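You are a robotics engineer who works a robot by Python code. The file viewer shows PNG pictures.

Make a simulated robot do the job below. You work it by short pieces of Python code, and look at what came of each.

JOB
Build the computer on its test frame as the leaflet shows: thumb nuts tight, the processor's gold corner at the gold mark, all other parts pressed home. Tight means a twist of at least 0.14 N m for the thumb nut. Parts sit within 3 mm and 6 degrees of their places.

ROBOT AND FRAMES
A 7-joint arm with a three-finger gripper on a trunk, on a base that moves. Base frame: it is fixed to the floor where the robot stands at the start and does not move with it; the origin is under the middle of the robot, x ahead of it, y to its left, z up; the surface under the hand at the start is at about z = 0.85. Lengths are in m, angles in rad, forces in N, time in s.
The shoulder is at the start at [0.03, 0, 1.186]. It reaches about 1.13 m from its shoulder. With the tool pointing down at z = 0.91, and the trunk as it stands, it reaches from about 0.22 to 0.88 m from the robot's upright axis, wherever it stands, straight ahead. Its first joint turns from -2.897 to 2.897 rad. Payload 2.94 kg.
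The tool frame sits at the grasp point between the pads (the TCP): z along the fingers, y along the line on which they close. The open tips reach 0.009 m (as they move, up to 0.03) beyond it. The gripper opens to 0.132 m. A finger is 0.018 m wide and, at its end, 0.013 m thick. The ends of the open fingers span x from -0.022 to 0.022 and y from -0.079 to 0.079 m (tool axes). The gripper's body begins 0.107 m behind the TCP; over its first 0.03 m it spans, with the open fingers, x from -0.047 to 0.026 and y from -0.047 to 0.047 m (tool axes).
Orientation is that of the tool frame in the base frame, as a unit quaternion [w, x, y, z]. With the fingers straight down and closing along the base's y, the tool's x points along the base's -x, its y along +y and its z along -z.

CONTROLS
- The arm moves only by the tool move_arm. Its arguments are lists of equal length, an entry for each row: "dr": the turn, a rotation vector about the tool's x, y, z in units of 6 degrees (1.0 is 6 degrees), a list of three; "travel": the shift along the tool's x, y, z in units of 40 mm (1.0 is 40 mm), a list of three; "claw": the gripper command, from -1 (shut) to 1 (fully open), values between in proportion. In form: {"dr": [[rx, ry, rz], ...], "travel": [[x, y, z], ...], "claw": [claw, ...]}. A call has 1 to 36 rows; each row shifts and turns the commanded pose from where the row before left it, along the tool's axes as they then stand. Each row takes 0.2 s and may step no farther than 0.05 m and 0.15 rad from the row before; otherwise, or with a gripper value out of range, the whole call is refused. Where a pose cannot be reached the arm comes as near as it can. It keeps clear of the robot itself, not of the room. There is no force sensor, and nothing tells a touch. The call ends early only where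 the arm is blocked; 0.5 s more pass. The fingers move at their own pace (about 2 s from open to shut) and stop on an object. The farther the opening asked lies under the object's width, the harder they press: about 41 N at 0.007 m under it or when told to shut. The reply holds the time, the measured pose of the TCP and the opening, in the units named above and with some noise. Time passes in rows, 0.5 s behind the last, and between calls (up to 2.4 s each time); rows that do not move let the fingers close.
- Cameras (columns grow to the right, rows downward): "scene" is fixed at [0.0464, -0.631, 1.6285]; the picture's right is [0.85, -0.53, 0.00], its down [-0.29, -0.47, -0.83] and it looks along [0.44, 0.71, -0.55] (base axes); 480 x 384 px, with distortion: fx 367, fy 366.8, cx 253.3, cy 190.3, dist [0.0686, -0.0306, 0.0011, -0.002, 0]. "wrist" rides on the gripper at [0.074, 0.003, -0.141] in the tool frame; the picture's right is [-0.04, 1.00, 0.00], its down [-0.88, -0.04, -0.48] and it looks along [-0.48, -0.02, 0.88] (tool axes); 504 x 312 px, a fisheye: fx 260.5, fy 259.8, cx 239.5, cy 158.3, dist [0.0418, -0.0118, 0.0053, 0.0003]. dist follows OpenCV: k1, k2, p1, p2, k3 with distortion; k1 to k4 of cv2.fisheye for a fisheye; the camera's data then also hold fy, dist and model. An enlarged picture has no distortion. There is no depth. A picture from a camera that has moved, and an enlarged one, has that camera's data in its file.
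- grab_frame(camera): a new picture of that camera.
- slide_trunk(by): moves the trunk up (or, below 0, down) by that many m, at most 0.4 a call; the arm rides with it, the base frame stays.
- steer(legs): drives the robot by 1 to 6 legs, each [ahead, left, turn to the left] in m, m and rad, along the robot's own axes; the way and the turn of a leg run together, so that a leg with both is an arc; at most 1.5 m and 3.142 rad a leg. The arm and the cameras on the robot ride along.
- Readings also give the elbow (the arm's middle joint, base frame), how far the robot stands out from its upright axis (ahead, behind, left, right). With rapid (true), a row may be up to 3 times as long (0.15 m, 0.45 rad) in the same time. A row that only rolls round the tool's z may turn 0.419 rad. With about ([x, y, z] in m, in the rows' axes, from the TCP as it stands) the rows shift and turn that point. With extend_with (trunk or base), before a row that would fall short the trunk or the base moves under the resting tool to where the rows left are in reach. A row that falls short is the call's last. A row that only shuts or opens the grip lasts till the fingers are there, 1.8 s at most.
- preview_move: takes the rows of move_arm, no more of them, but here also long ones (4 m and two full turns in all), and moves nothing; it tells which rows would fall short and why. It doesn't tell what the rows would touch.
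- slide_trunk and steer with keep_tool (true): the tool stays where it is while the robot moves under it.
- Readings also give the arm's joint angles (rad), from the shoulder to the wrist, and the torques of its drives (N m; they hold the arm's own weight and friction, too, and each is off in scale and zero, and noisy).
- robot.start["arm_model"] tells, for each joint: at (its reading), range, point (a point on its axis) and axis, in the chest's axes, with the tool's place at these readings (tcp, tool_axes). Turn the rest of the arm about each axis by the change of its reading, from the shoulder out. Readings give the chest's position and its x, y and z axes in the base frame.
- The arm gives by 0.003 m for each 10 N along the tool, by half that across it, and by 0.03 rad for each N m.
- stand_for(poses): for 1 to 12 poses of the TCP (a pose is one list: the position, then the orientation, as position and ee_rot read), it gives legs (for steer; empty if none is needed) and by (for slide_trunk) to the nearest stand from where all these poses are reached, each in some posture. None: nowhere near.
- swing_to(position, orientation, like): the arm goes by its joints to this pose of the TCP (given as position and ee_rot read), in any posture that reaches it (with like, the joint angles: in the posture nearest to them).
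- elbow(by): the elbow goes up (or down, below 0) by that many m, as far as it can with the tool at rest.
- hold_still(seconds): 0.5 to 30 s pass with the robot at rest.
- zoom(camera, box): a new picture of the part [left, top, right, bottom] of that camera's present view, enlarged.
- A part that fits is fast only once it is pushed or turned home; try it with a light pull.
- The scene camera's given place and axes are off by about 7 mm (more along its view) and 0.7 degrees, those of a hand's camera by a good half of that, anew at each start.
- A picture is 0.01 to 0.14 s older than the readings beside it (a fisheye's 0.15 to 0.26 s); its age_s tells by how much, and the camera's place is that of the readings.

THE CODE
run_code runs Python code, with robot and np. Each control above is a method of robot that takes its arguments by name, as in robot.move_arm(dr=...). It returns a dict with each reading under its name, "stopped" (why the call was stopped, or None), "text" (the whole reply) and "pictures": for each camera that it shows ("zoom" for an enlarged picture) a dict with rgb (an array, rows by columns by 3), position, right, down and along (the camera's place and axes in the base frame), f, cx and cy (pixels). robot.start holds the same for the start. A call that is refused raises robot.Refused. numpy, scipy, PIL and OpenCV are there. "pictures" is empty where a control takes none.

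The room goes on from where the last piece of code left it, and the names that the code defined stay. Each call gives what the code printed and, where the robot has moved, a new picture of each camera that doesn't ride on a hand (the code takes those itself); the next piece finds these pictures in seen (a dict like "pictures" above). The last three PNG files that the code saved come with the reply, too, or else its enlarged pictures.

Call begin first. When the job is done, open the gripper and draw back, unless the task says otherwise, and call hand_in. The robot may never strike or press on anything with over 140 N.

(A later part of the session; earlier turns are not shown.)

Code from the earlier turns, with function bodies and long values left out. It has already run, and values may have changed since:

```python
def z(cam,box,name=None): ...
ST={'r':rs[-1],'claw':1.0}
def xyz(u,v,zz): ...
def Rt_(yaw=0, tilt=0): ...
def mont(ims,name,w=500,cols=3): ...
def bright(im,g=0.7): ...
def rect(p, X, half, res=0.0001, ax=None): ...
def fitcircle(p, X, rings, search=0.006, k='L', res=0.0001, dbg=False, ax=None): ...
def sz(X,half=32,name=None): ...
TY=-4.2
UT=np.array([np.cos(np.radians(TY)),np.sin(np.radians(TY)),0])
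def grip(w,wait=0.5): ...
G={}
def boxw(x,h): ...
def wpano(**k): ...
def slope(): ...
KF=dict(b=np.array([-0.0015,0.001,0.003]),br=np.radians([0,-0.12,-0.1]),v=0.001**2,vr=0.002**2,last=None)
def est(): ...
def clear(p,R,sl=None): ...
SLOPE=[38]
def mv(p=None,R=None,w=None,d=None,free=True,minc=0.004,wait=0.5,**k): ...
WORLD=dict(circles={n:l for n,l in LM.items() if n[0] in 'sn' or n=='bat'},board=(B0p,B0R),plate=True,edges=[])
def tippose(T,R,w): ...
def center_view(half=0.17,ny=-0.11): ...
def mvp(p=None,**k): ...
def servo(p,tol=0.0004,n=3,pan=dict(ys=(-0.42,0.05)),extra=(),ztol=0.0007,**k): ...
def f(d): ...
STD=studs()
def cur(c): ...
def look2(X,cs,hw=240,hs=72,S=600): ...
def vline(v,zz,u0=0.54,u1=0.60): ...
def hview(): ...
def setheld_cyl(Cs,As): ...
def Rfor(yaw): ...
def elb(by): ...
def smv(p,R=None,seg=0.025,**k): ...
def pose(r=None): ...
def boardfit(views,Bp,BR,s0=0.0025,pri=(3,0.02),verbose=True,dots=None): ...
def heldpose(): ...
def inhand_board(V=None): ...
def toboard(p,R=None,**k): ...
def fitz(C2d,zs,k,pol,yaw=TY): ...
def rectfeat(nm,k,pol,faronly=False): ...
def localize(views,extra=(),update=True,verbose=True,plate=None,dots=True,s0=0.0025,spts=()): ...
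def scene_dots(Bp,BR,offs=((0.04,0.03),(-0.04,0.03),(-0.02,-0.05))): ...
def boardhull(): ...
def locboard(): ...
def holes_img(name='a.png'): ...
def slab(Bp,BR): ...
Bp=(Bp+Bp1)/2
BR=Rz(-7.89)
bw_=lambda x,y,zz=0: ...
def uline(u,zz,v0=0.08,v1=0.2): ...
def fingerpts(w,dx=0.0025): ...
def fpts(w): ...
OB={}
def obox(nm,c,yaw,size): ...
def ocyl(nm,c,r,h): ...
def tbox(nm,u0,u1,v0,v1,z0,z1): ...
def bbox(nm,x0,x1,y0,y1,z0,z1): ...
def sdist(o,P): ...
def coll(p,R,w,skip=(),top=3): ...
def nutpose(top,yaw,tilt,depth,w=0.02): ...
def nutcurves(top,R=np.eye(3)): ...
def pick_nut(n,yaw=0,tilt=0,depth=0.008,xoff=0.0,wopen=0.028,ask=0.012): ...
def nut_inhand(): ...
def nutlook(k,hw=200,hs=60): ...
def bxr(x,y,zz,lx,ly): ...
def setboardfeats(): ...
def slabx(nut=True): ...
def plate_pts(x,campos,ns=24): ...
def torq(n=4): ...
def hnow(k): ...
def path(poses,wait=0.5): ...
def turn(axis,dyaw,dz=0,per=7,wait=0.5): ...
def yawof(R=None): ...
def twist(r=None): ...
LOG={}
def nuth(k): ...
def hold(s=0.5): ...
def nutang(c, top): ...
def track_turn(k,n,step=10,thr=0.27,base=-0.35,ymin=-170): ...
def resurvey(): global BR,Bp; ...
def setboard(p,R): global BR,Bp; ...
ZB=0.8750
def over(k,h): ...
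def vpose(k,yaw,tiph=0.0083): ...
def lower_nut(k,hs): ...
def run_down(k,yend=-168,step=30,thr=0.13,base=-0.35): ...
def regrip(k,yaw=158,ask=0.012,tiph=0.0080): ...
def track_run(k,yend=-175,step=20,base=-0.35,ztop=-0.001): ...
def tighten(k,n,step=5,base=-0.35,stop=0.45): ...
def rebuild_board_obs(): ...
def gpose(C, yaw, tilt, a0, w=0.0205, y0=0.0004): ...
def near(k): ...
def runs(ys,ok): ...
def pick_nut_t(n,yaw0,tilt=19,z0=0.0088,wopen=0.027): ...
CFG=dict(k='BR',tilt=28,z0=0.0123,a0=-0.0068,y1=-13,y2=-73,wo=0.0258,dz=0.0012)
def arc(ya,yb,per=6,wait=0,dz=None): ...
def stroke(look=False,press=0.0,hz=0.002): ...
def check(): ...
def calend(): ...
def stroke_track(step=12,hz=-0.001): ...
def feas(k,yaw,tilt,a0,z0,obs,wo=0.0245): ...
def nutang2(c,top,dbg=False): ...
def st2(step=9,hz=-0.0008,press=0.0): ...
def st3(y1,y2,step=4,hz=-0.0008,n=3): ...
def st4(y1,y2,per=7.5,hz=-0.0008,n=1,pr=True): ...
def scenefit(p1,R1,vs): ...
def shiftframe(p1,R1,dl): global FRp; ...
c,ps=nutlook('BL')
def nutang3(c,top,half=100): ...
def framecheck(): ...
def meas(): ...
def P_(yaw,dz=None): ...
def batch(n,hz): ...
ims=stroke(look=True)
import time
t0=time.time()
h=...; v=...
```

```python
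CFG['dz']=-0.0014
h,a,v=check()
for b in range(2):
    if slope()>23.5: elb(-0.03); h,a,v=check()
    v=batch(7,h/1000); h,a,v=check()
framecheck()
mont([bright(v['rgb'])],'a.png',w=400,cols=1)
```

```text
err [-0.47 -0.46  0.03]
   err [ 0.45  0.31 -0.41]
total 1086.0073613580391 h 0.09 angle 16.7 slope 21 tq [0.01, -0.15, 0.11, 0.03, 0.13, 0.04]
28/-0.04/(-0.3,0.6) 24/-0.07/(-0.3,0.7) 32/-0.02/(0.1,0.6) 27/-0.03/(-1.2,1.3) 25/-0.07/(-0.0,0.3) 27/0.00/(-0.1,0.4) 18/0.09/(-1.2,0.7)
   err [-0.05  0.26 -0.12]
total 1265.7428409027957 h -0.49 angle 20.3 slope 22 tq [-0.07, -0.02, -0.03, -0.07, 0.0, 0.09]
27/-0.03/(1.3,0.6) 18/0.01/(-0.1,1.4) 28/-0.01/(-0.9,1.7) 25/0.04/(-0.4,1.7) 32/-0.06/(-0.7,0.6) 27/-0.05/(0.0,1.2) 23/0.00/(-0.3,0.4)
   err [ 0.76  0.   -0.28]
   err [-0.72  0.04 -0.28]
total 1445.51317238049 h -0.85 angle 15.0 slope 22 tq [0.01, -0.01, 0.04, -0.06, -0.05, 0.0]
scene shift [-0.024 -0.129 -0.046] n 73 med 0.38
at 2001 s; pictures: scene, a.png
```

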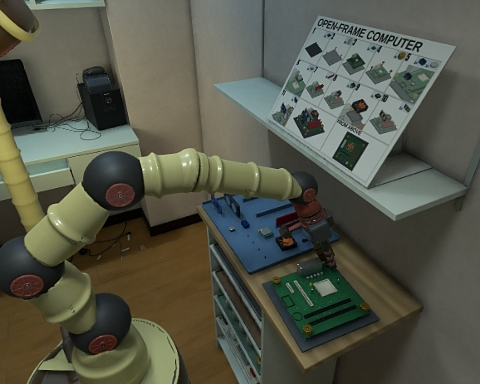

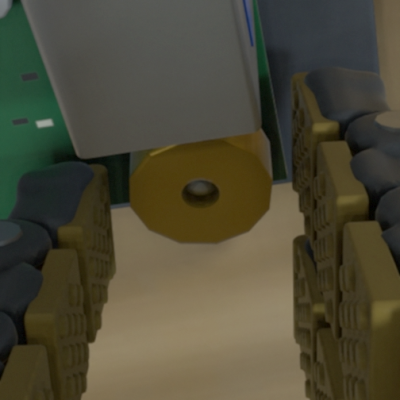

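```python
ys=list(range(0,-50,-1)); obs=near('BL')
def feas2(k,yaw,tilt,a0,z0,obs,wo=0.0245,sl=19):
    p,R=gpose(np.r_[STD[k][:2],ZB+z0],yaw,tilt,a0)
    if clear(p,R,sl)<0.004: return -9
    m=1
    for w in (wo,0.0205):
        F=fpts(w); P=p+F[F[:,2]>-0.035]@R.T; m=min(m,min(sdist(o,P).min() for o in obs))
    return m*1000
for tilt in(17.5,18.5,19.5,20.5):
  for z0 in(0.0048,0.0056,0.0066,0.0078):
    print(tilt,z0,[(a0*1000,runs(ys,[feas2('BL',y,tilt,a0,z0,obs,wo=0.0248)>0.5 for y in ys])) for a0 in(-0.0012,-0.0022,-0.0032)])
```

```text
17.5 0.0048 [(-1.2, [(-28, -29)]), (-2.2, []), (-3.2, [])]
17.5 0.0056 [(-1.2, [(-20, -28)]), (-2.2, [(-22, -26)]), (-3.2, [(-24, -25)])]
17.5 0.0066 [(-1.2, [(-18, -26)]), (-2.2, [(-19, -24)]), (-3.2, [(-20, -23)])]
17.5 0.0078 [(-1.2, [(-12, -23)]), (-2.2, [(-12, -22)]), (-3.2, [(-12, -20)])]
18.5 0.0048 [(-1.2, []), (-2.2, []), (-3.2, [])]
18.5 0.0056 [(-1.2, [(-23, -29)]), (-2.2, [(-26, -31)]), (-3.2, [(-29, -34)])]
18.5 0.0066 [(-1.2, [(-18, -29)]), (-2.2, [(-19, -33)]), (-3.2, [(-20, -32)])]
18.5 0.0078 [(-1.2, [(-16, -30)]), (-2.2, [(-16, -31)]), (-3.2, [(-17, -30)])]
19.5 0.0048 [(-1.2, []), (-2.2, []), (-3.2, [])]
19.5 0.0056 [(-1.2, [(-24, -27)]), (-2.2, [(-27, -30)]), (-3.2, [(-31, -33)])]
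19.5 0.0066 [(-1.2, [(-20, -27)]), (-2.2, [(-21, -30)]), (-3.2, [(-23, -33)])]
19.5 0.0078 [(-1.2, [(-16, -29)]), (-2.2, [(-17, -32)]), (-3.2, [(-18, -36)])]
20.5 0.0048 [(-1.2, []), (-2.2, []), (-3.2, [])]
20.5 0.0056 [(-1.2, [(-25, -26)]), (-2.2, [(-27, -29)]), (-3.2, [(-31, -31)])]
20.5 0.0066 [(-1.2, [(-21, -26)]), (-2.2, [(-22, -29)]), (-3.2, [(-24, -31)])]
20.5 0.0078 [(-1.2, [(-17, -29)]), (-2.2, [(-18, -31)]), (-3.2, [(-19, -35)])]
at 2001 s; pictures: none, as the robot has not moved
```

```python
arc(-12,-19,wait=0); mvp(d=[0,0,0.003],step=0.002); elb(-0.03)
CFG.update(tilt=18.7,z0=0.0072,a0=-0.0016,y1=-18,y2=-30.5,wo=0.0255,dz=0,corr=np.zeros(3),y0=0.0004)
for y in(-18,-24,-30.5): print(y,coll(*P_(y),0.0255,top=2),coll(*P_(y),0.0205,top=2),round(clear(*P_(y),slope()+2),4))
V=servo(est()[0],n=1,extra=slabx(False))
p,R=P_(-22); SLOPE[0]=slope()+1
mv(p+[0,0,0.004],R,step=0.002,w=0.0255); V=servo(p+[0,0,0.003],n=2,extra=slabx(False),ztol=0.002)
mvp(p,step=0.001,free=False); V=servo(p,n=2,extra=slabx(False)); arc(-22,-18,wait=0.5); V=servo(P_(-18)[0],n=1,extra=slabx(False))
def st5(n=1,per=6.5,hz=-0.0009,y1=None,y2=None):
    c=CFG; kk=c['k']; SLOPE[0]=slope()+1; y1=y1 or c['y1']; y2=y2 or c['y2']
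    def ang(): v=cur(center_view()); a=nutang3(v,over(kk,hz)); return a[0],a[2][:2],v
    prev,o,v=ang()
    for i in range(n):
        ph=(y1+TY+90-prev+15)%30-15
        grip(0.0,0.5); arc(y1,y2,per=per); t=twist()+0.385; t2=hold()['joint torques'][6]+0.385; o2=ST['r']['opening']; im=center_view()
        grip(c['wo'],0); arc(y2,y1,per=7.5,wait=0.5); a,o,v=ang(); d=(prev-a+6)%30-6; prev=a
        LOG[kk].append((round(d),round(t,2))); print('ph%.0f adv %.1f T %.2f %.2f open %.4f off (%.1f,%.1f) slope %.0f'%(ph,d,t,t2,o2,o[0],o[1],slope()))
    return [bright(im['rgb']),bright(v['rgb'])]
ims=st5(4)
mont(ims,'a.png',w=450,cols=2)
```

```text
slope 17.9 [0.119, -0.464, 1.292, 1.056, -0.129, 0.892, 0.347] None
-18 [(2.4, 'board'), (4.3, 'io')] [(0.7, 'board'), (3.4, 'io')] 0.0116
-24 [(2.9, 'io'), (3.0, 'board')] [(1.6, 'board'), (2.7, 'io')] 0.0092
-30.5 [(0.9, 'io'), (3.4, 'board')] [(0.9, 'io'), (2.3, 'board')] 0.006
loc d [-1.03 -0.68  0.26  2.69 -0.46  3.23] sd [0.07 0.08 0.14] pts 6 edges 39 med 0.45 vs read [-1.1 -0.  -0.1]
   err [ 1.03  0.68 -0.26]
loc d [ 0.17 -0.28 -0.13 -0.19 -0.64 -0.43] sd [0.05 0.06 0.11] pts 7 edges 39 med 0.4 vs read [ 0.3 -0.1  0.7]
   err [-0.15  0.32 -0.7 ]
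loc d [ 0.29  0.54  0.14 -0.11 -0.54 -0.03] sd [0.05 0.06 0.11] pts 7 edges 39 med 0.41 vs read [0.2 0.1 0.7]
   err [-0.29 -0.54 -0.14]
loc d [ 0.23  0.47  0.05  0.14 -0.31  0.14] sd [0.05 0.06 0.11] pts 7 edges 39 med 0.34 vs read [0.1 0.1 0.6]
   err [-0.29 -0.58 -0.01]
loc d [ 0.03 -0.53 -0.53  0.69 -0.88 -2.42] sd [0.05 0.06 0.12] pts 7 edges 36 med 0.38 vs read [-0.1 -0.6  0.1]
   err [-0.03  0.53  0.53]
ph14 adv 12.5 T 0.01 0.07 open 0.0210 off (0.0,-0.1) slope 18
ph-4 adv 12.2 T 0.18 0.04 open 0.0207 off (-0.5,0.2) slope 18
ph8 adv 10.0 T -0.02 0.20 open 0.0202 off (-0.4,0.5) slope 18
ph-12 adv 3.1 T 0.10 0.04 open 0.0207 off (-0.7,-0.3) slope 18
at 2031 s; pictures: scene, a.png
```

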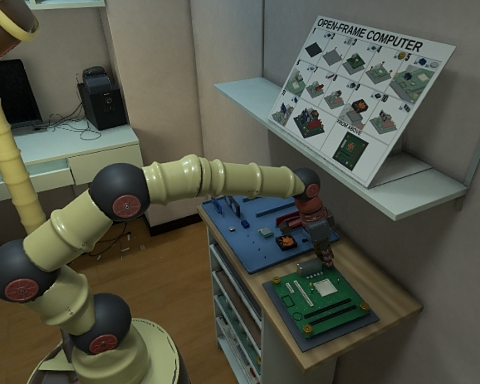

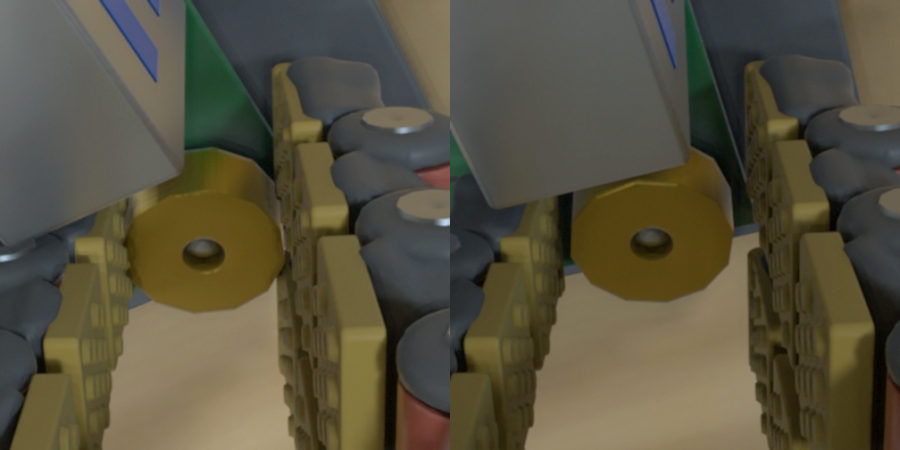

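```python
ims=st5(10); h,a,v=check()
mont(ims,'a.png',w=450,cols=2)
```

```text
ph-8 adv 10.1 T -0.01 0.05 open 0.0205 off (0.2,0.4) slope 18
ph2 adv 12.4 T 0.12 0.01 open 0.0209 off (0.2,0.4) slope 18
ph14 adv 12.1 T 0.24 0.12 open 0.0202 off (-0.7,0.7) slope 18
ph-4 adv 6.9 T 0.10 0.10 open 0.0207 off (-0.3,0.5) slope 18
ph3 adv 10.5 T 0.24 0.15 open 0.0202 off (-1.3,1.3) slope 18
ph14 adv 5.6 T 0.15 0.18 open 0.0206 off (-0.9,1.1) slope 18
ph-11 adv 10.0 T 0.24 0.15 open 0.0204 off (-1.2,1.2) slope 18
ph-1 adv 12.3 T 0.24 0.07 open 0.0204 off (-1.4,1.0) slope 18
ph11 adv 4.8 T 0.30 0.15 open 0.0201 off (-0.8,0.6) slope 18
ph-14 adv 6.4 T 0.27 0.12 open 0.0198 off (-1.7,0.4) slope 18
   err [-0.24 -0.07 -1.47]
   err [0.63 0.61 0.06]
total 1572.51317238049 h -0.79 angle 15.3 slope 19 tq [0.24, 0.15, 0.24, 0.24, 0.3, 0.27]
at 2084 s; pictures: scene, a.png
```

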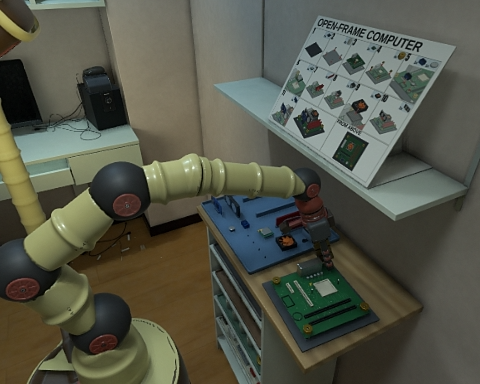

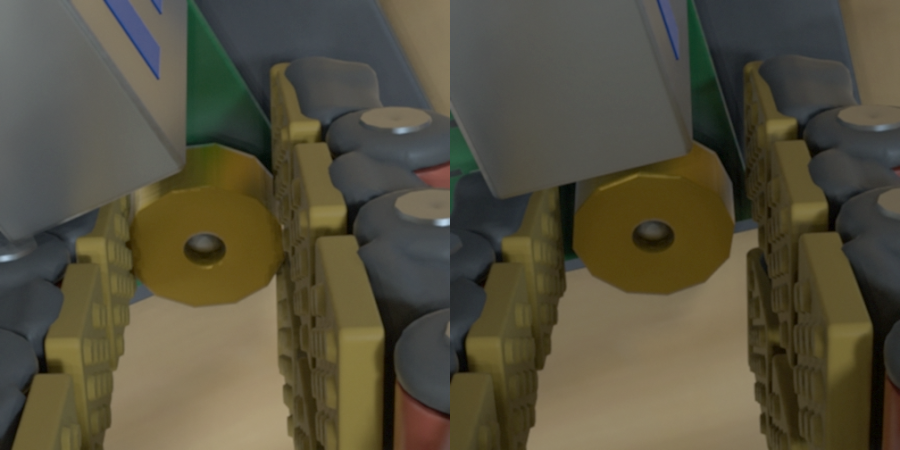

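```python
ims=st5(8); h,a,v=check(); framecheck()
mont(ims,'a.png',w=450,cols=2)
```

```text
ph-8 adv 5.4 T 0.23 0.14 open 0.0205 off (-1.0,-0.3) slope 18
ph-3 adv 1.4 T 0.15 0.18 open 0.0202 off (-0.6,-0.8) slope 18
ph-1 adv 1.5 T 0.21 0.15 open 0.0205 off (-0.2,-0.3) slope 18
ph0 adv 1.3 T 0.27 0.11 open 0.0205 off (-1.1,-0.6) slope 19
ph1 adv 1.3 T 0.28 0.09 open 0.0204 off (-1.4,-0.2) slope 18
ph3 adv 0.6 T 0.18 0.15 open 0.0204 off (-1.4,-0.2) slope 19
ph3 adv 1.3 T 0.29 0.18 open 0.0206 off (-1.2,-0.2) slope 18
ph5 adv 1.3 T 0.18 0.20 open 0.0202 off (-1.3,0.2) slope 19
   err [-0.27 -0.17 -0.61]
total 1584.51317238049 h -0.91 angle 0.3 slope 19 tq [0.21, 0.27, 0.28, 0.18, 0.29, 0.18]
scene shift [ 0.015 -0.127 -0.068] n 73 med 0.38
at 2125 s; pictures: scene, a.png
```

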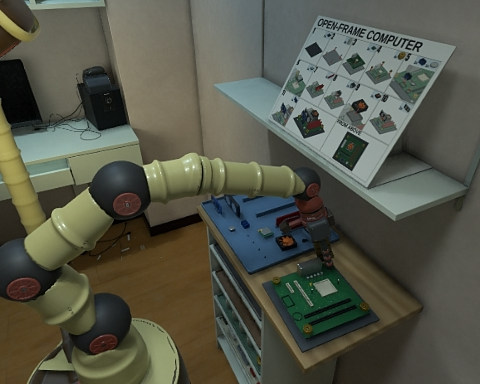

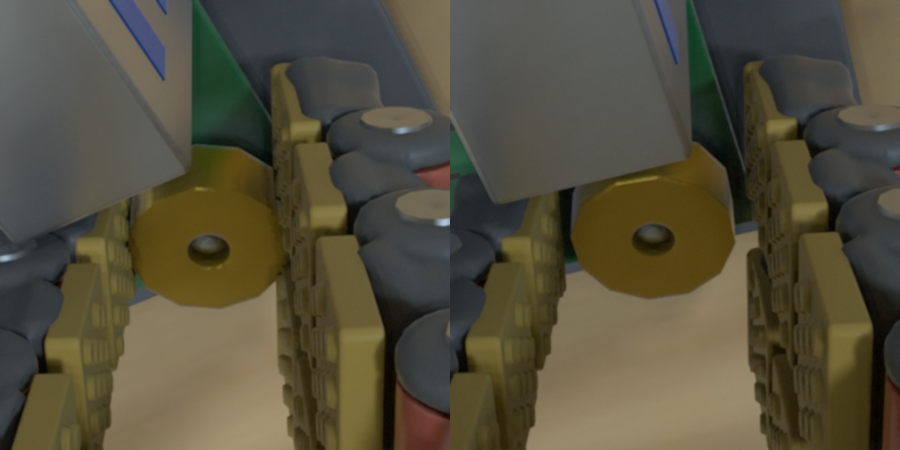

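```python
CFG.update(tilt=18.4,z0=0.0064,a0=-0.0012,y1=-19.5,y2=-29.5)
for y in(-19.5,-24,-29.5): print(y,coll(*P_(y),0.0255,top=2),coll(*P_(y),0.0205,top=2),round(clear(*P_(y),slope()+2),4))
p,R=P_(-19.5); mv(p,R,step=0.001); V=servo(p,n=2,extra=slabx(False))
ims=st5(10,per=5); h,a,v=check()
mont(ims,'a.png',w=450,cols=2)
```

```text
-19.5 [(2.2, 'board'), (3.5, 'io')] [(0.6, 'board'), (3.5, 'io')] 0.0106
-24 [(2.6, 'board'), (2.6, 'io')] [(1.3, 'board'), (2.3, 'io')] 0.0087
-29.5 [(0.4, 'io'), (2.8, 'board')] [(0.6, 'io'), (1.8, 'board')] 0.0062
loc d [ 0.03  0.16  0.   -1.4  -1.46  0.65] sd [0.05 0.06 0.11] pts 7 edges 37 med 0.57 vs read [0.6 0.5 0.8]
   err [ 0.05 -0.12  0.09]
ph5 adv 0.9 T 0.26 0.11 open 0.0205 off (-0.6,-0.3) slope 18
ph6 adv 1.2 T 0.09 0.10 open 0.0200 off (-0.3,-0.2) slope 19
ph7 adv 1.2 T 0.17 0.12 open 0.0204 off (0.1,-0.7) slope 19
ph8 adv 0.8 T 0.18 0.18 open 0.0205 off (0.2,-0.6) slope 19
ph9 adv 1.5 T 0.24 0.21 open 0.0203 off (0.7,-0.4) slope 19
ph10 adv 0.7 T 0.12 0.15 open 0.0203 off (0.2,-0.5) slope 19
ph11 adv 0.8 T 0.20 0.18 open 0.0206 off (1.0,-0.2) slope 19
ph12 adv 2.0 T 0.32 0.23 open 0.0202 off (0.7,-0.8) slope 19
ph14 adv 1.4 T 0.21 0.15 open 0.0202 off (0.5,-0.8) slope 19
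ph-15 adv 10.5 T 0.35 0.23 open 0.0213 off (1.1,-1.9) slope 19
   err [ 0.88 -1.5   0.48]
   err [ 0.95 -0.39  0.06]
total 1604.51317238049 h -0.9 angle 12.9 slope 19 tq [0.24, 0.12, 0.2, 0.32, 0.21, 0.35]
at 2179 s; pictures: scene, a.png
```

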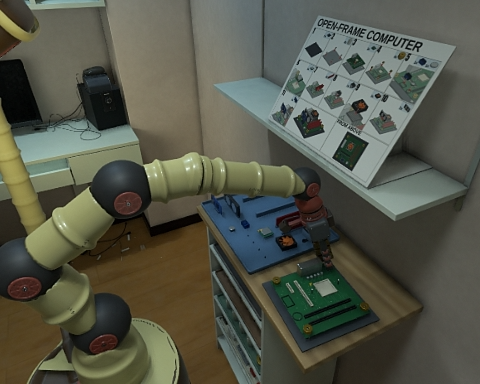

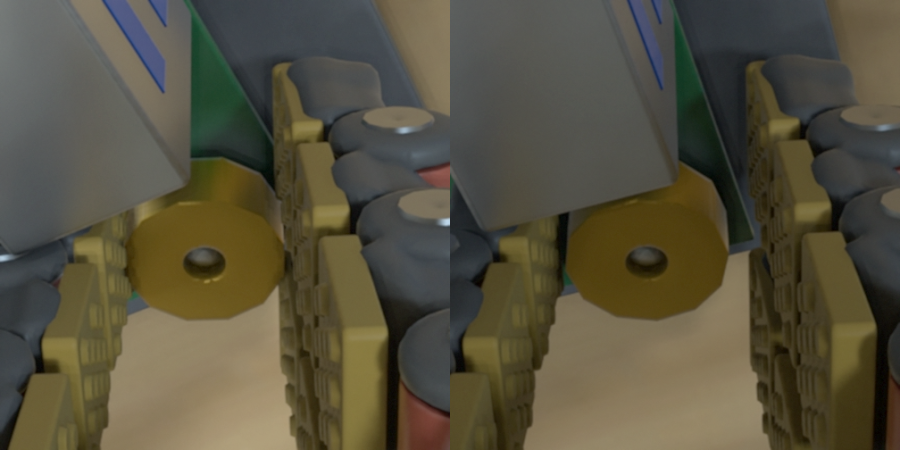

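```python
CFG.update(tilt=18.6,z0=0.0072,a0=-0.001,y1=-17.5,y2=-29.5)
for y in(-17.5,-24,-29.5): print(y,coll(*P_(y),0.0255,top=2),coll(*P_(y),0.0205,top=2),round(clear(*P_(y),slope()+2),4))
p,R=P_(-17.5); mv(p,R,step=0.001); V=servo(p,n=2,extra=slabx(False))
for i in range(3):
    ims=st5(4,per=6); h,a,v=check()
mont(ims,'a.png',w=450,cols=2)
```

```text
-17.5 [(2.5, 'board'), (3.9, 'io')] [(0.7, 'board'), (3.2, 'io')] 0.0117
-24 [(2.5, 'io'), (3.2, 'board')] [(1.8, 'board'), (2.3, 'io')] 0.0091
-29.5 [(0.8, 'io'), (3.5, 'board')] [(0.8, 'io'), (2.4, 'board')] 0.0065
loc d [-0.25 -0.63 -0.07 -0.18 -0.28 -3.85] sd [0.05 0.07 0.11] pts 7 edges 35 med 0.42 vs read [-0.5  0.5  0.1]
   err [0.23 0.77 0.1 ]
loc d [ 0.57  0.05  0.83  0.12  0.04 -0.09] sd [0.05 0.06 0.11] pts 7 edges 36 med 0.41 vs read [-0.2  0.3  0.8]
   err [-0.62  0.09 -0.82]
ph-3 adv 6.9 T 0.23 0.18 open 0.0199 off (0.9,0.6) slope 19
ph4 adv 1.8 T 0.14 0.24 open 0.0199 off (0.4,0.1) slope 19
ph6 adv 1.1 T 0.30 0.27 open 0.0203 off (0.2,0.8) slope 19
ph7 adv 0.6 T 0.15 0.21 open 0.0205 off (-0.1,1.3) slope 19
   err [0.26 1.15 0.12]
   err [ 0.13  0.23 -0.36]
total 1615.51317238049 h -0.99 angle 1.0 slope 19 tq [0.21, 0.35, 0.23, 0.14, 0.3, 0.15]
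ph8 adv 0.8 T 0.18 0.10 open 0.0205 off (-1.3,-0.2) slope 19
ph8 adv 0.6 T 0.15 0.21 open 0.0205 off (-1.5,-0.2) slope 19
ph9 adv 1.0 T 0.17 0.17 open 0.0203 off (-0.4,-0.1) slope 19
ph10 adv 0.8 T 0.29 0.21 open 0.0203 off (-0.9,-0.4) slope 19
   err [-0.44 -0.64  0.04]
   err [-0.4  -0.61  0.02]
total 1619.51317238049 h -0.96 angle 25.7 slope 19 tq [0.3, 0.15, 0.18, 0.15, 0.17, 0.29]
ph11 adv 0.8 T 0.24 0.18 open 0.0202 off (-0.4,1.5) slope 19
ph12 adv 0.8 T 0.21 0.18 open 0.0206 off (-0.2,1.4) slope 19
ph13 adv 0.4 T 0.34 0.11 open 0.0206 off (-0.1,1.0) slope 19
ph13 adv 1.1 T 0.23 0.18 open 0.0204 off (-0.6,0.9) slope 19
   err [ 0.09  0.52 -0.31]
total 1622.51317238049 h -0.73 angle 25.1 slope 19 tq [0.17, 0.29, 0.24, 0.21, 0.34, 0.23]
at 2247 s; pictures: scene, a.png
```

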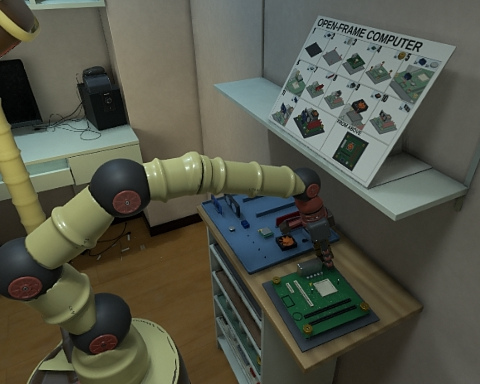

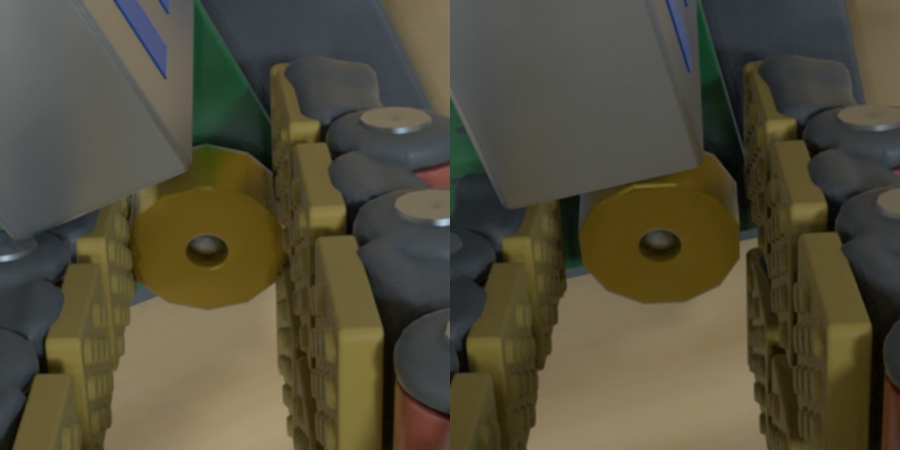

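```python
for i in range(2):
    ims=st5(3,per=6); h,a,v=check()
mont(ims,'a.png',w=450,cols=2)
```

```text
ph13 adv 1.1 T 0.32 0.15 open 0.0204 off (0.2,-0.2) slope 19
ph15 adv 0.8 T 0.24 0.21 open 0.0205 off (-0.6,0.6) slope 19
ph-15 adv 0.6 T 0.27 0.10 open 0.0204 off (0.1,0.8) slope 19
   err [0.59 0.43 0.06]
   err [-0.14 -0.19 -0.03]
total 1625.51317238049 h -0.96 angle 21.3 slope 19 tq [0.21, 0.34, 0.23, 0.32, 0.24, 0.27]
ph-14 adv 1.2 T 0.27 0.17 open 0.0203 off (-1.1,0.0) slope 19
ph-13 adv 0.3 T 0.05 0.11 open 0.0204 off (-0.6,0.0) slope 19
ph-12 adv 0.5 T 0.23 0.21 open 0.0207 off (-0.7,0.3) slope 19
   err [ 0.04  0.09 -0.55]
total 1626.51317238049 h -0.78 angle 19.9 slope 19 tq [0.32, 0.24, 0.27, 0.27, 0.05, 0.23]
at 2280 s; pictures: scene, a.png
```

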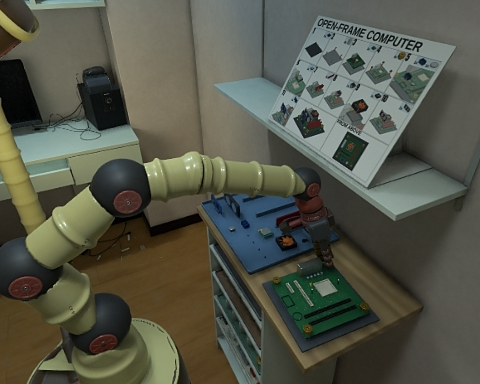

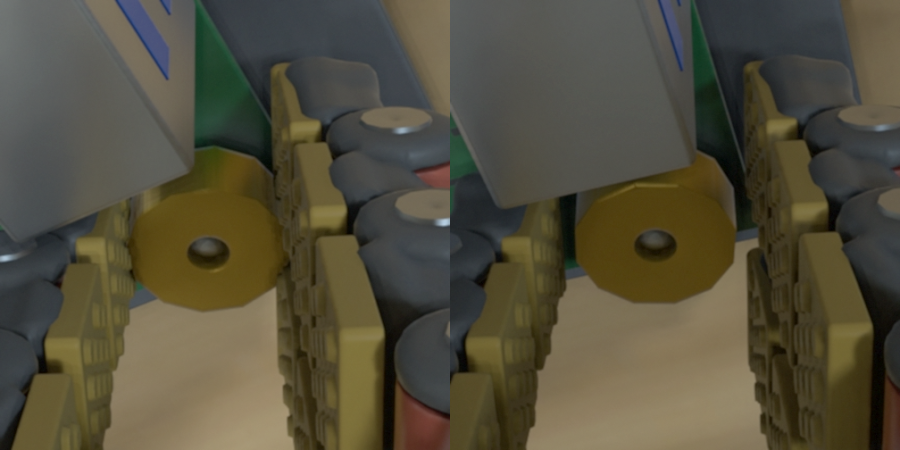

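```python
CFG.update(tilt=18.0,z0=0.0061,a0=-0.0006,y1=-19.5,y2=-27.5)
for y in(-19.5,-24,-27.5): print(y,coll(*P_(y),0.0255,top=2),coll(*P_(y),0.0205,top=2),round(clear(*P_(y),slope()+2),4))
p,R=P_(-19.5); mv(p,R,step=0.001); V=servo(p,n=2,extra=slabx(False))
for i in range(2):
    ims=st5(3,per=8); h,a,v=check()
mont(ims,'a.png',w=450,cols=2)
```

```text
-19.5 [(2.2, 'board'), (3.1, 'io')] [(0.6, 'board'), (3.1, 'io')] 0.0094
-24 [(2.3, 'io'), (2.5, 'board')] [(1.2, 'board'), (1.9, 'io')] 0.0076
-27.5 [(0.6, 'io'), (2.5, 'board')] [(1.2, 'io'), (1.6, 'board')] 0.0061
loc d [ 0.27 -0.03 -0.05 -0.09  0.86  4.81] sd [0.05 0.07 0.12] pts 7 edges 37 med 0.31 vs read [-1.   0.3  0.9]
   err [-0.44  0.08  0.19]
loc d [-0.49  0.33  0.5  -0.09  0.06  1.66] sd [0.05 0.06 0.11] pts 7 edges 37 med 0.46 vs read [-0.7 -0.5  0.1]
   err [ 0.4  -0.4  -0.51]
ph-14 adv 0.4 T 0.26 0.17 open 0.0202 off (-1.0,-0.1) slope 19
ph-13 adv 0.6 T 0.28 0.18 open 0.0205 off (-0.4,0.4) slope 19
ph-13 adv 0.2 T 0.24 0.09 open 0.0205 off (0.1,0.1) slope 19
   err [-0.05  0.11  1.24]
   err [ 0.16  0.13 -0.36]
total 1627.51317238049 h -1.16 angle 18.5 slope 19 tq [0.27, 0.05, 0.23, 0.26, 0.28, 0.24]
ph-12 adv 0.9 T 0.21 0.18 open 0.0203 off (-1.5,0.4) slope 19
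ph-11 adv 1.1 T 0.27 0.18 open 0.0201 off (-1.7,0.8) slope 20
ph-10 adv 0.8 T 0.34 0.26 open 0.0202 off (-2.0,0.5) slope 19
   err [-0.45 -0.23 -0.83]
   err [ 0.05 -0.48 -0.19]
total 1630.51317238049 h -0.91 angle 16.1 slope 19 tq [0.26, 0.28, 0.24, 0.21, 0.27, 0.34]
at 2315 s; pictures: scene, a.png
```

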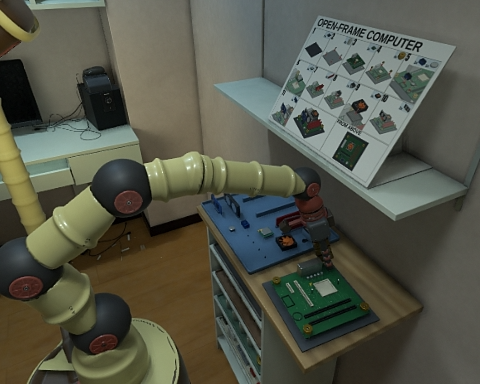

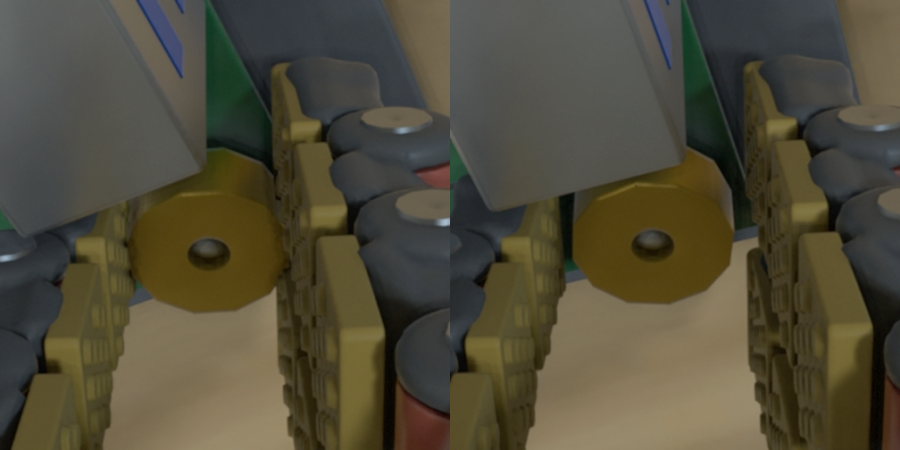

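```python
OB['nutBL']=('c',np.r_[STD['BL'][:2],0.8815],0.0108,0.0065)
way=[(0.012,19.5,0),(0.02,21.5,0),(0.032,24,0),(0.045,27.5,0),(0.052,28,0.03),(0.055,15,0.09)]
P=[]
for z0,tl,du in way:
    p,R=gpose(np.r_[STD['BL'][:2],ZB+z0]-UT*du,-20,tl,-0.001); P.append((p,R)); print(coll(p,R,0.0255,top=2,skip=('nutBL',)),round(clear(p,R,21),4))
for p,R in P: smv(p,R,seg=0.03,step=0.006)
smv(xyz(0.47,-0.09,0.99),Rt_(0,0),seg=0.05,w=0.125); grip(0.125,0.5)
KF['v']=0.002**2; KF['vr']=0.004**2
V=wpano(); localize(V,slab(Bp,BR)); p1,R1=boardfit([V],Bp,BR); framecheck()
ps=sz(Bp,half=50)
mont([bright(V['rgb']),bright(ps['rgb'])],'a.png',w=750,cols=2)
```

```text
[(4.4, 'io'), (5.7, 'board')] 0.0117
[(6.3, 'io'), (11.9, 'board')] 0.0167
[(8.4, 'io'), (22.7, 'board')] 0.0239
[(12.2, 'io'), (34.3, 'board')] 0.0372
[(8.5, 'io'), (39.0, 'caps')] 0.0633
[(18.0, 'io'), (46.7, 'pl')] 0.0598
slope 19.7 clear 0.0118 dev [-0.6  1.5 -0.9]
slope 19.4 clear 0.0166 dev [ 0.2 -0.9 -0. ]
slope 19.5 clear 0.0237 dev [ 0.3 -1.3 -0.5]
slope 19.0 clear 0.0373 dev [-0.4 -0.1  0.9]
slope 18.9 clear 0.0635 dev [-0.4  0.6 -0.7]
slope 16.6 clear 0.0609 dev [-0.1  0.1 -2.3]
slope 12.6 clear 0.065 dev [-0.6  0.6  0.3]
loc d [-0.22  0.98  0.5   1.48  0.8  -2.97] sd [0.32 0.59 0.29] pts 0 edges 88 med 0.06 vs read [-0.1  0.8  0.4]
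Traceback (most recent call last):
  File "code162", line 9, in <module>
    V=wpano(); localize(V,slab(Bp,BR)); p1,R1=boardfit([V],Bp,BR); framecheck()
                                              ~~~~~~~~^^^^^^^^^^^
  File "code75", line 18, in boardfit
    so=least_squares(fun,x); x=so.x
  File "code75", line 16, in fun
    p_,R_=un(x); r=np.concatenate([(proj(v,p_+R_@dots[k])[0]-uv)/sg for v,k,uv,sg in ob]); c=4 if it==0 else 1.5
                   ~~~~~~~~~~~~~~^^^^^^^^^^^^^^^^^^^^^^^^^^^^^^^^^^^^^^^^^^^^^^^^^^^^^^^^
ValueError: need at least one array to concatenate
at 2330 s; pictures: scene, 5470_zoom.png, 5471_zoom.png, 5472_zoom.png
```

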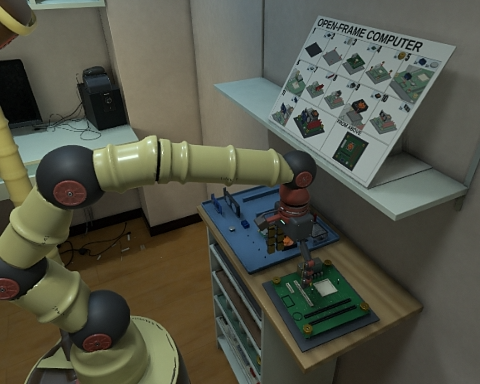

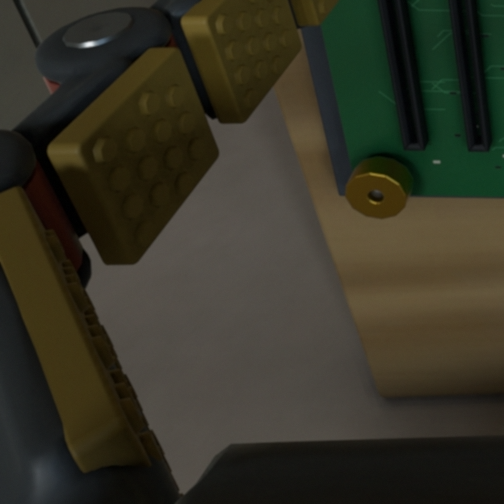

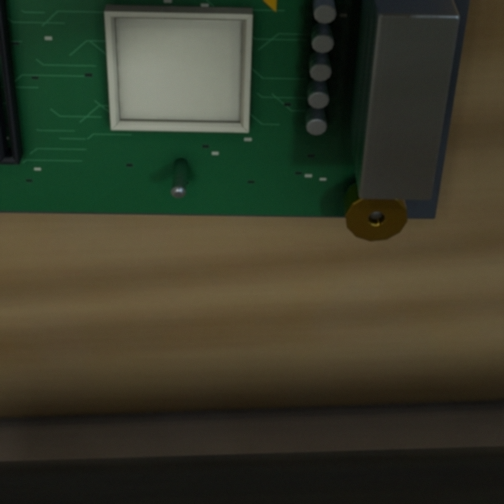

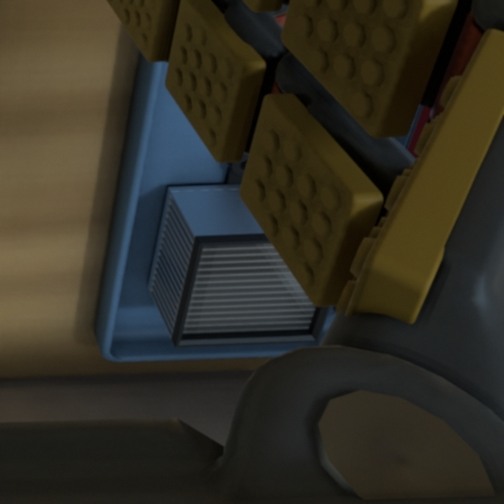

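```python
V=wpano(); localize(V,slabx(False)); p1,R1=boardfit([V],Bp,BR); framecheck()
ims=[z('scene',b)['rgb'] for b in([400,40,450,80],[285,58,335,98],[320,66,370,106],[350,76,400,116],[375,85,425,125],[265,90,325,138],[325,120,385,168])]
ims.append(z('scene',[365,35,425,83])['rgb'])
mont([bright(i,0.9) for i in ims],'a.png',w=480,cols=3)
```

```text
loc d [-0.04  0.06 -0.07 -0.48 -0.2   0.44] sd [0.09 0.11 0.1 ] pts 33 edges 187 med 0.12 vs read [-0.2  0.8  0.3]
board d [ 0.   -0.    0.02 -0.11 -0.68 -0.03] sd [0.04 0.03 0.09 1.26 0.89 0.39] n 30 med 0.17
scene shift [ 0.083 -0.114 -0.106] n 68 med 0.4
at 2330 s; pictures: a.png
```

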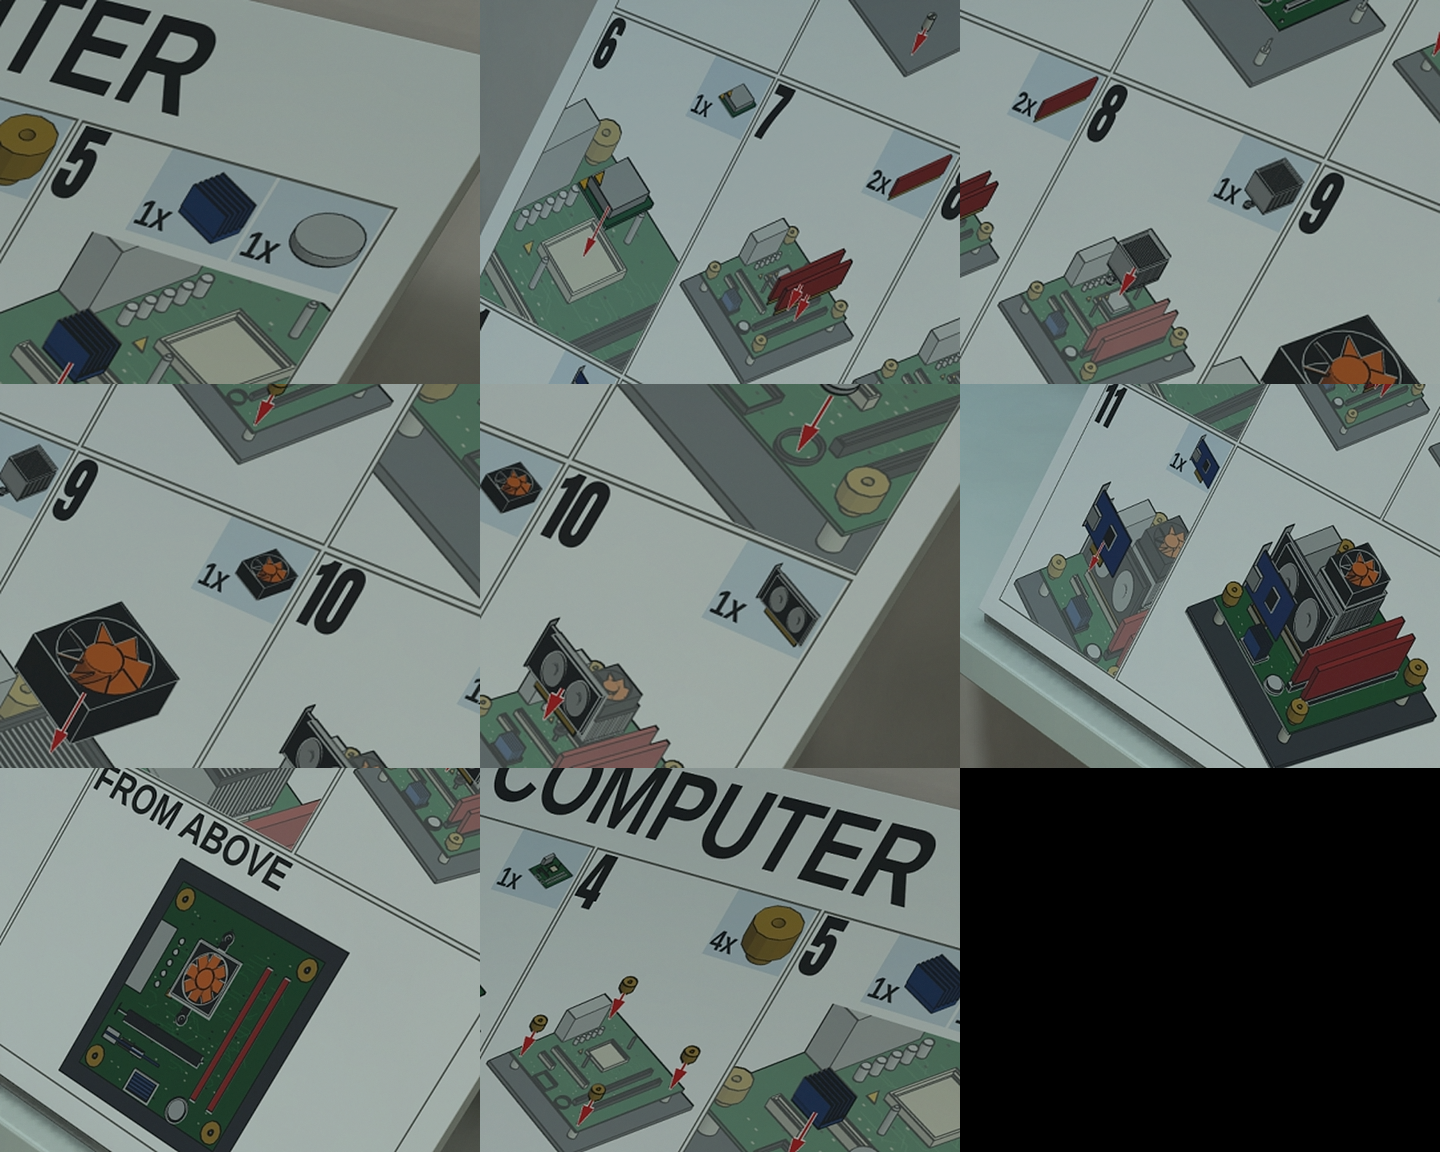

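```python
print(OB['chs'],OB['bat'],OB['cpu'])
ax=(BR[:,0],BR[:,1])
im1=rect(V,bw_(-82.3,15,2.5),0.022,5e-5,ax); im2=rect(V,bw_(-82,-35,3),0.022,5e-5,ax)
o=fitcircle(V,bw_(-82,-35,3),[(0.0124,-1),(0.0102,1)],0.002,'G',ax=ax); print((o['X']-Bp)@BR*1000,o['r'],o['q'])
mont([bright(im1,0.6),bright(im2,0.6)],'a.png',w=600,cols=2)
```

```text
('b', array([0.5292, 0.2088, 0.8605]), array([[ 0.9973,  0.0732,  0.    ],
       [-0.0732,  0.9973, -0.    ],
       [-0.    ,  0.    ,  1.    ]]), array([0.0105, 0.016 , 0.0075])) ('c', array([0.48  , 0.2111, 0.8587]), 0.0102, 0.0055) ('b', array([0.5648, 0.1347, 0.8573]), array([[ 0.9973,  0.0728,  0.    ],
       [-0.0728,  0.9973, -0.    ],
       [-0.    ,  0.    ,  1.    ]]), array([0.0201, 0.0202, 0.0045]))
[-82.4078 -34.459    3.    ] [0.0123 0.0102] 0.9652777777777778
at 2330 s; pictures: a.png
```

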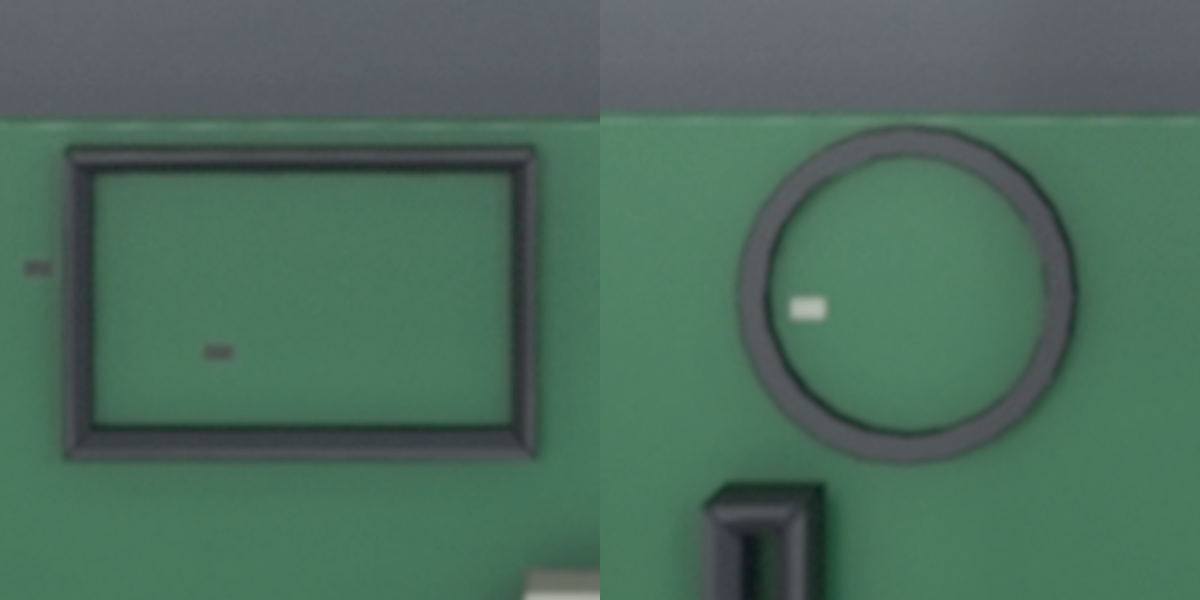

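```python
grip(0.07,0)
smv(xyz(0.47,0.10,0.985),Rt_(0,0),seg=0.2); smv(xyz(0.49,0.20,0.965),Rt_(0,0),seg=0.2)
KF['v']=0.002**2; KF['vr']=0.003**2
V1=wpano(); localize(V1,slabx(False))
Xs=xyz(0.5125,0.247,0.866); Xb=WORLD['circles']['bat']['X']
s1=sz(Xs); 
mont([bright(V1['rgb']),bright(s1['rgb'])],'a.png',w=750,cols=2)
```

```text
!! reading off by [ 5.3 -0.4  4.2]
slope 12.7 clear 0.0613 dev [ 5.3 -0.4  4.2]
slope 15.7 clear 0.0455 dev [3.7 0.3 1.7]
loc d [ 0.39  0.04  1.77 -1.82 -0.22  2.  ] sd [0.25 0.25 0.38] pts 1 edges 42 med 0.31 vs read [-0.3 -0.   1.4]
at 2336 s; pictures: scene, a.png
```

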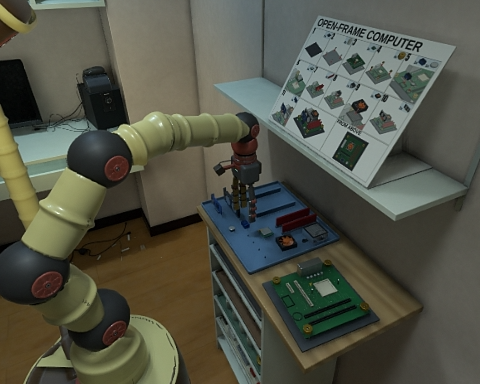

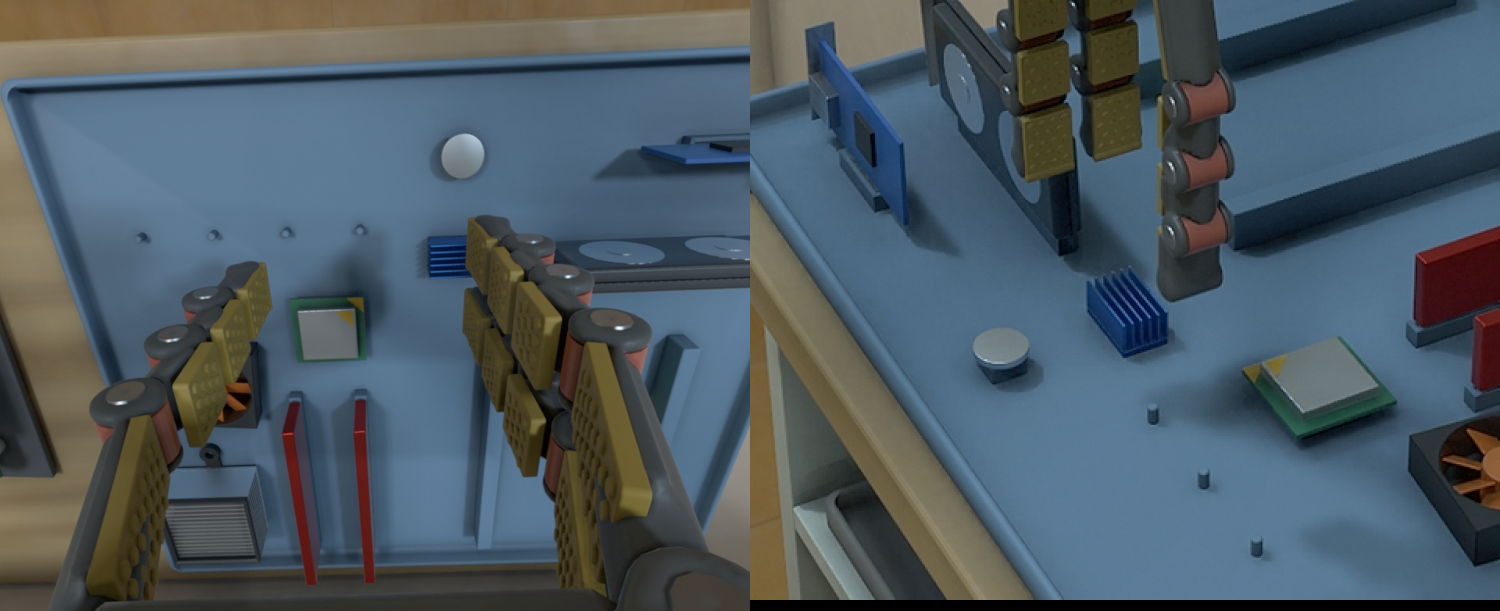

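```python
R=Rt_(90,0); grip(0.05,0)
smv(tippose(xyz(0.5125,0.225,0.925),R,0.05),R,seg=0.2)
smv(tippose(xyz(0.5125,0.247,0.893),R,0.05),R,seg=0.2,step=0.01)
print(ST['r']['joint angles'],coll(*est(),0.05))
KF['v']=0.002**2; KF['vr']=0.003**2
V2=wpano(); localize(V2,slabx(False))
G['chs']=np.array([*xyz(0.5125,0.247,0.867),TY,0.009,0.015])
def lookbox(x,h,hw=260,hs=90,S=700,extra=()):
    return look2(np.array(x[:3])-[0,0,h/2],boxw(x,h)+list(extra),hw,hs,S)
c,ps=lookbox(G['chs'],0.014)
```

```text
slope 16.7 clear 0.0244 dev [-0.  -1.8 -1.6]
slope 19.9 clear 0.0265 dev [-1.1  0.3 -2.6]
[-0.391, -0.225, 0.979, 1.164, 0.0, 1.22, -1.107] [(21.2, 'gpu'), (26.3, 'bat'), (26.5, 'chs')]
loc d [ 1.49 -0.19  0.48  0.87 -0.17 -1.65] sd [0.69 0.24 1.9 ] pts 0 edges 13 med 0.21 vs read [ 1.9 -0.3  1.5]
at 2342 s; pictures: scene, a.png
```

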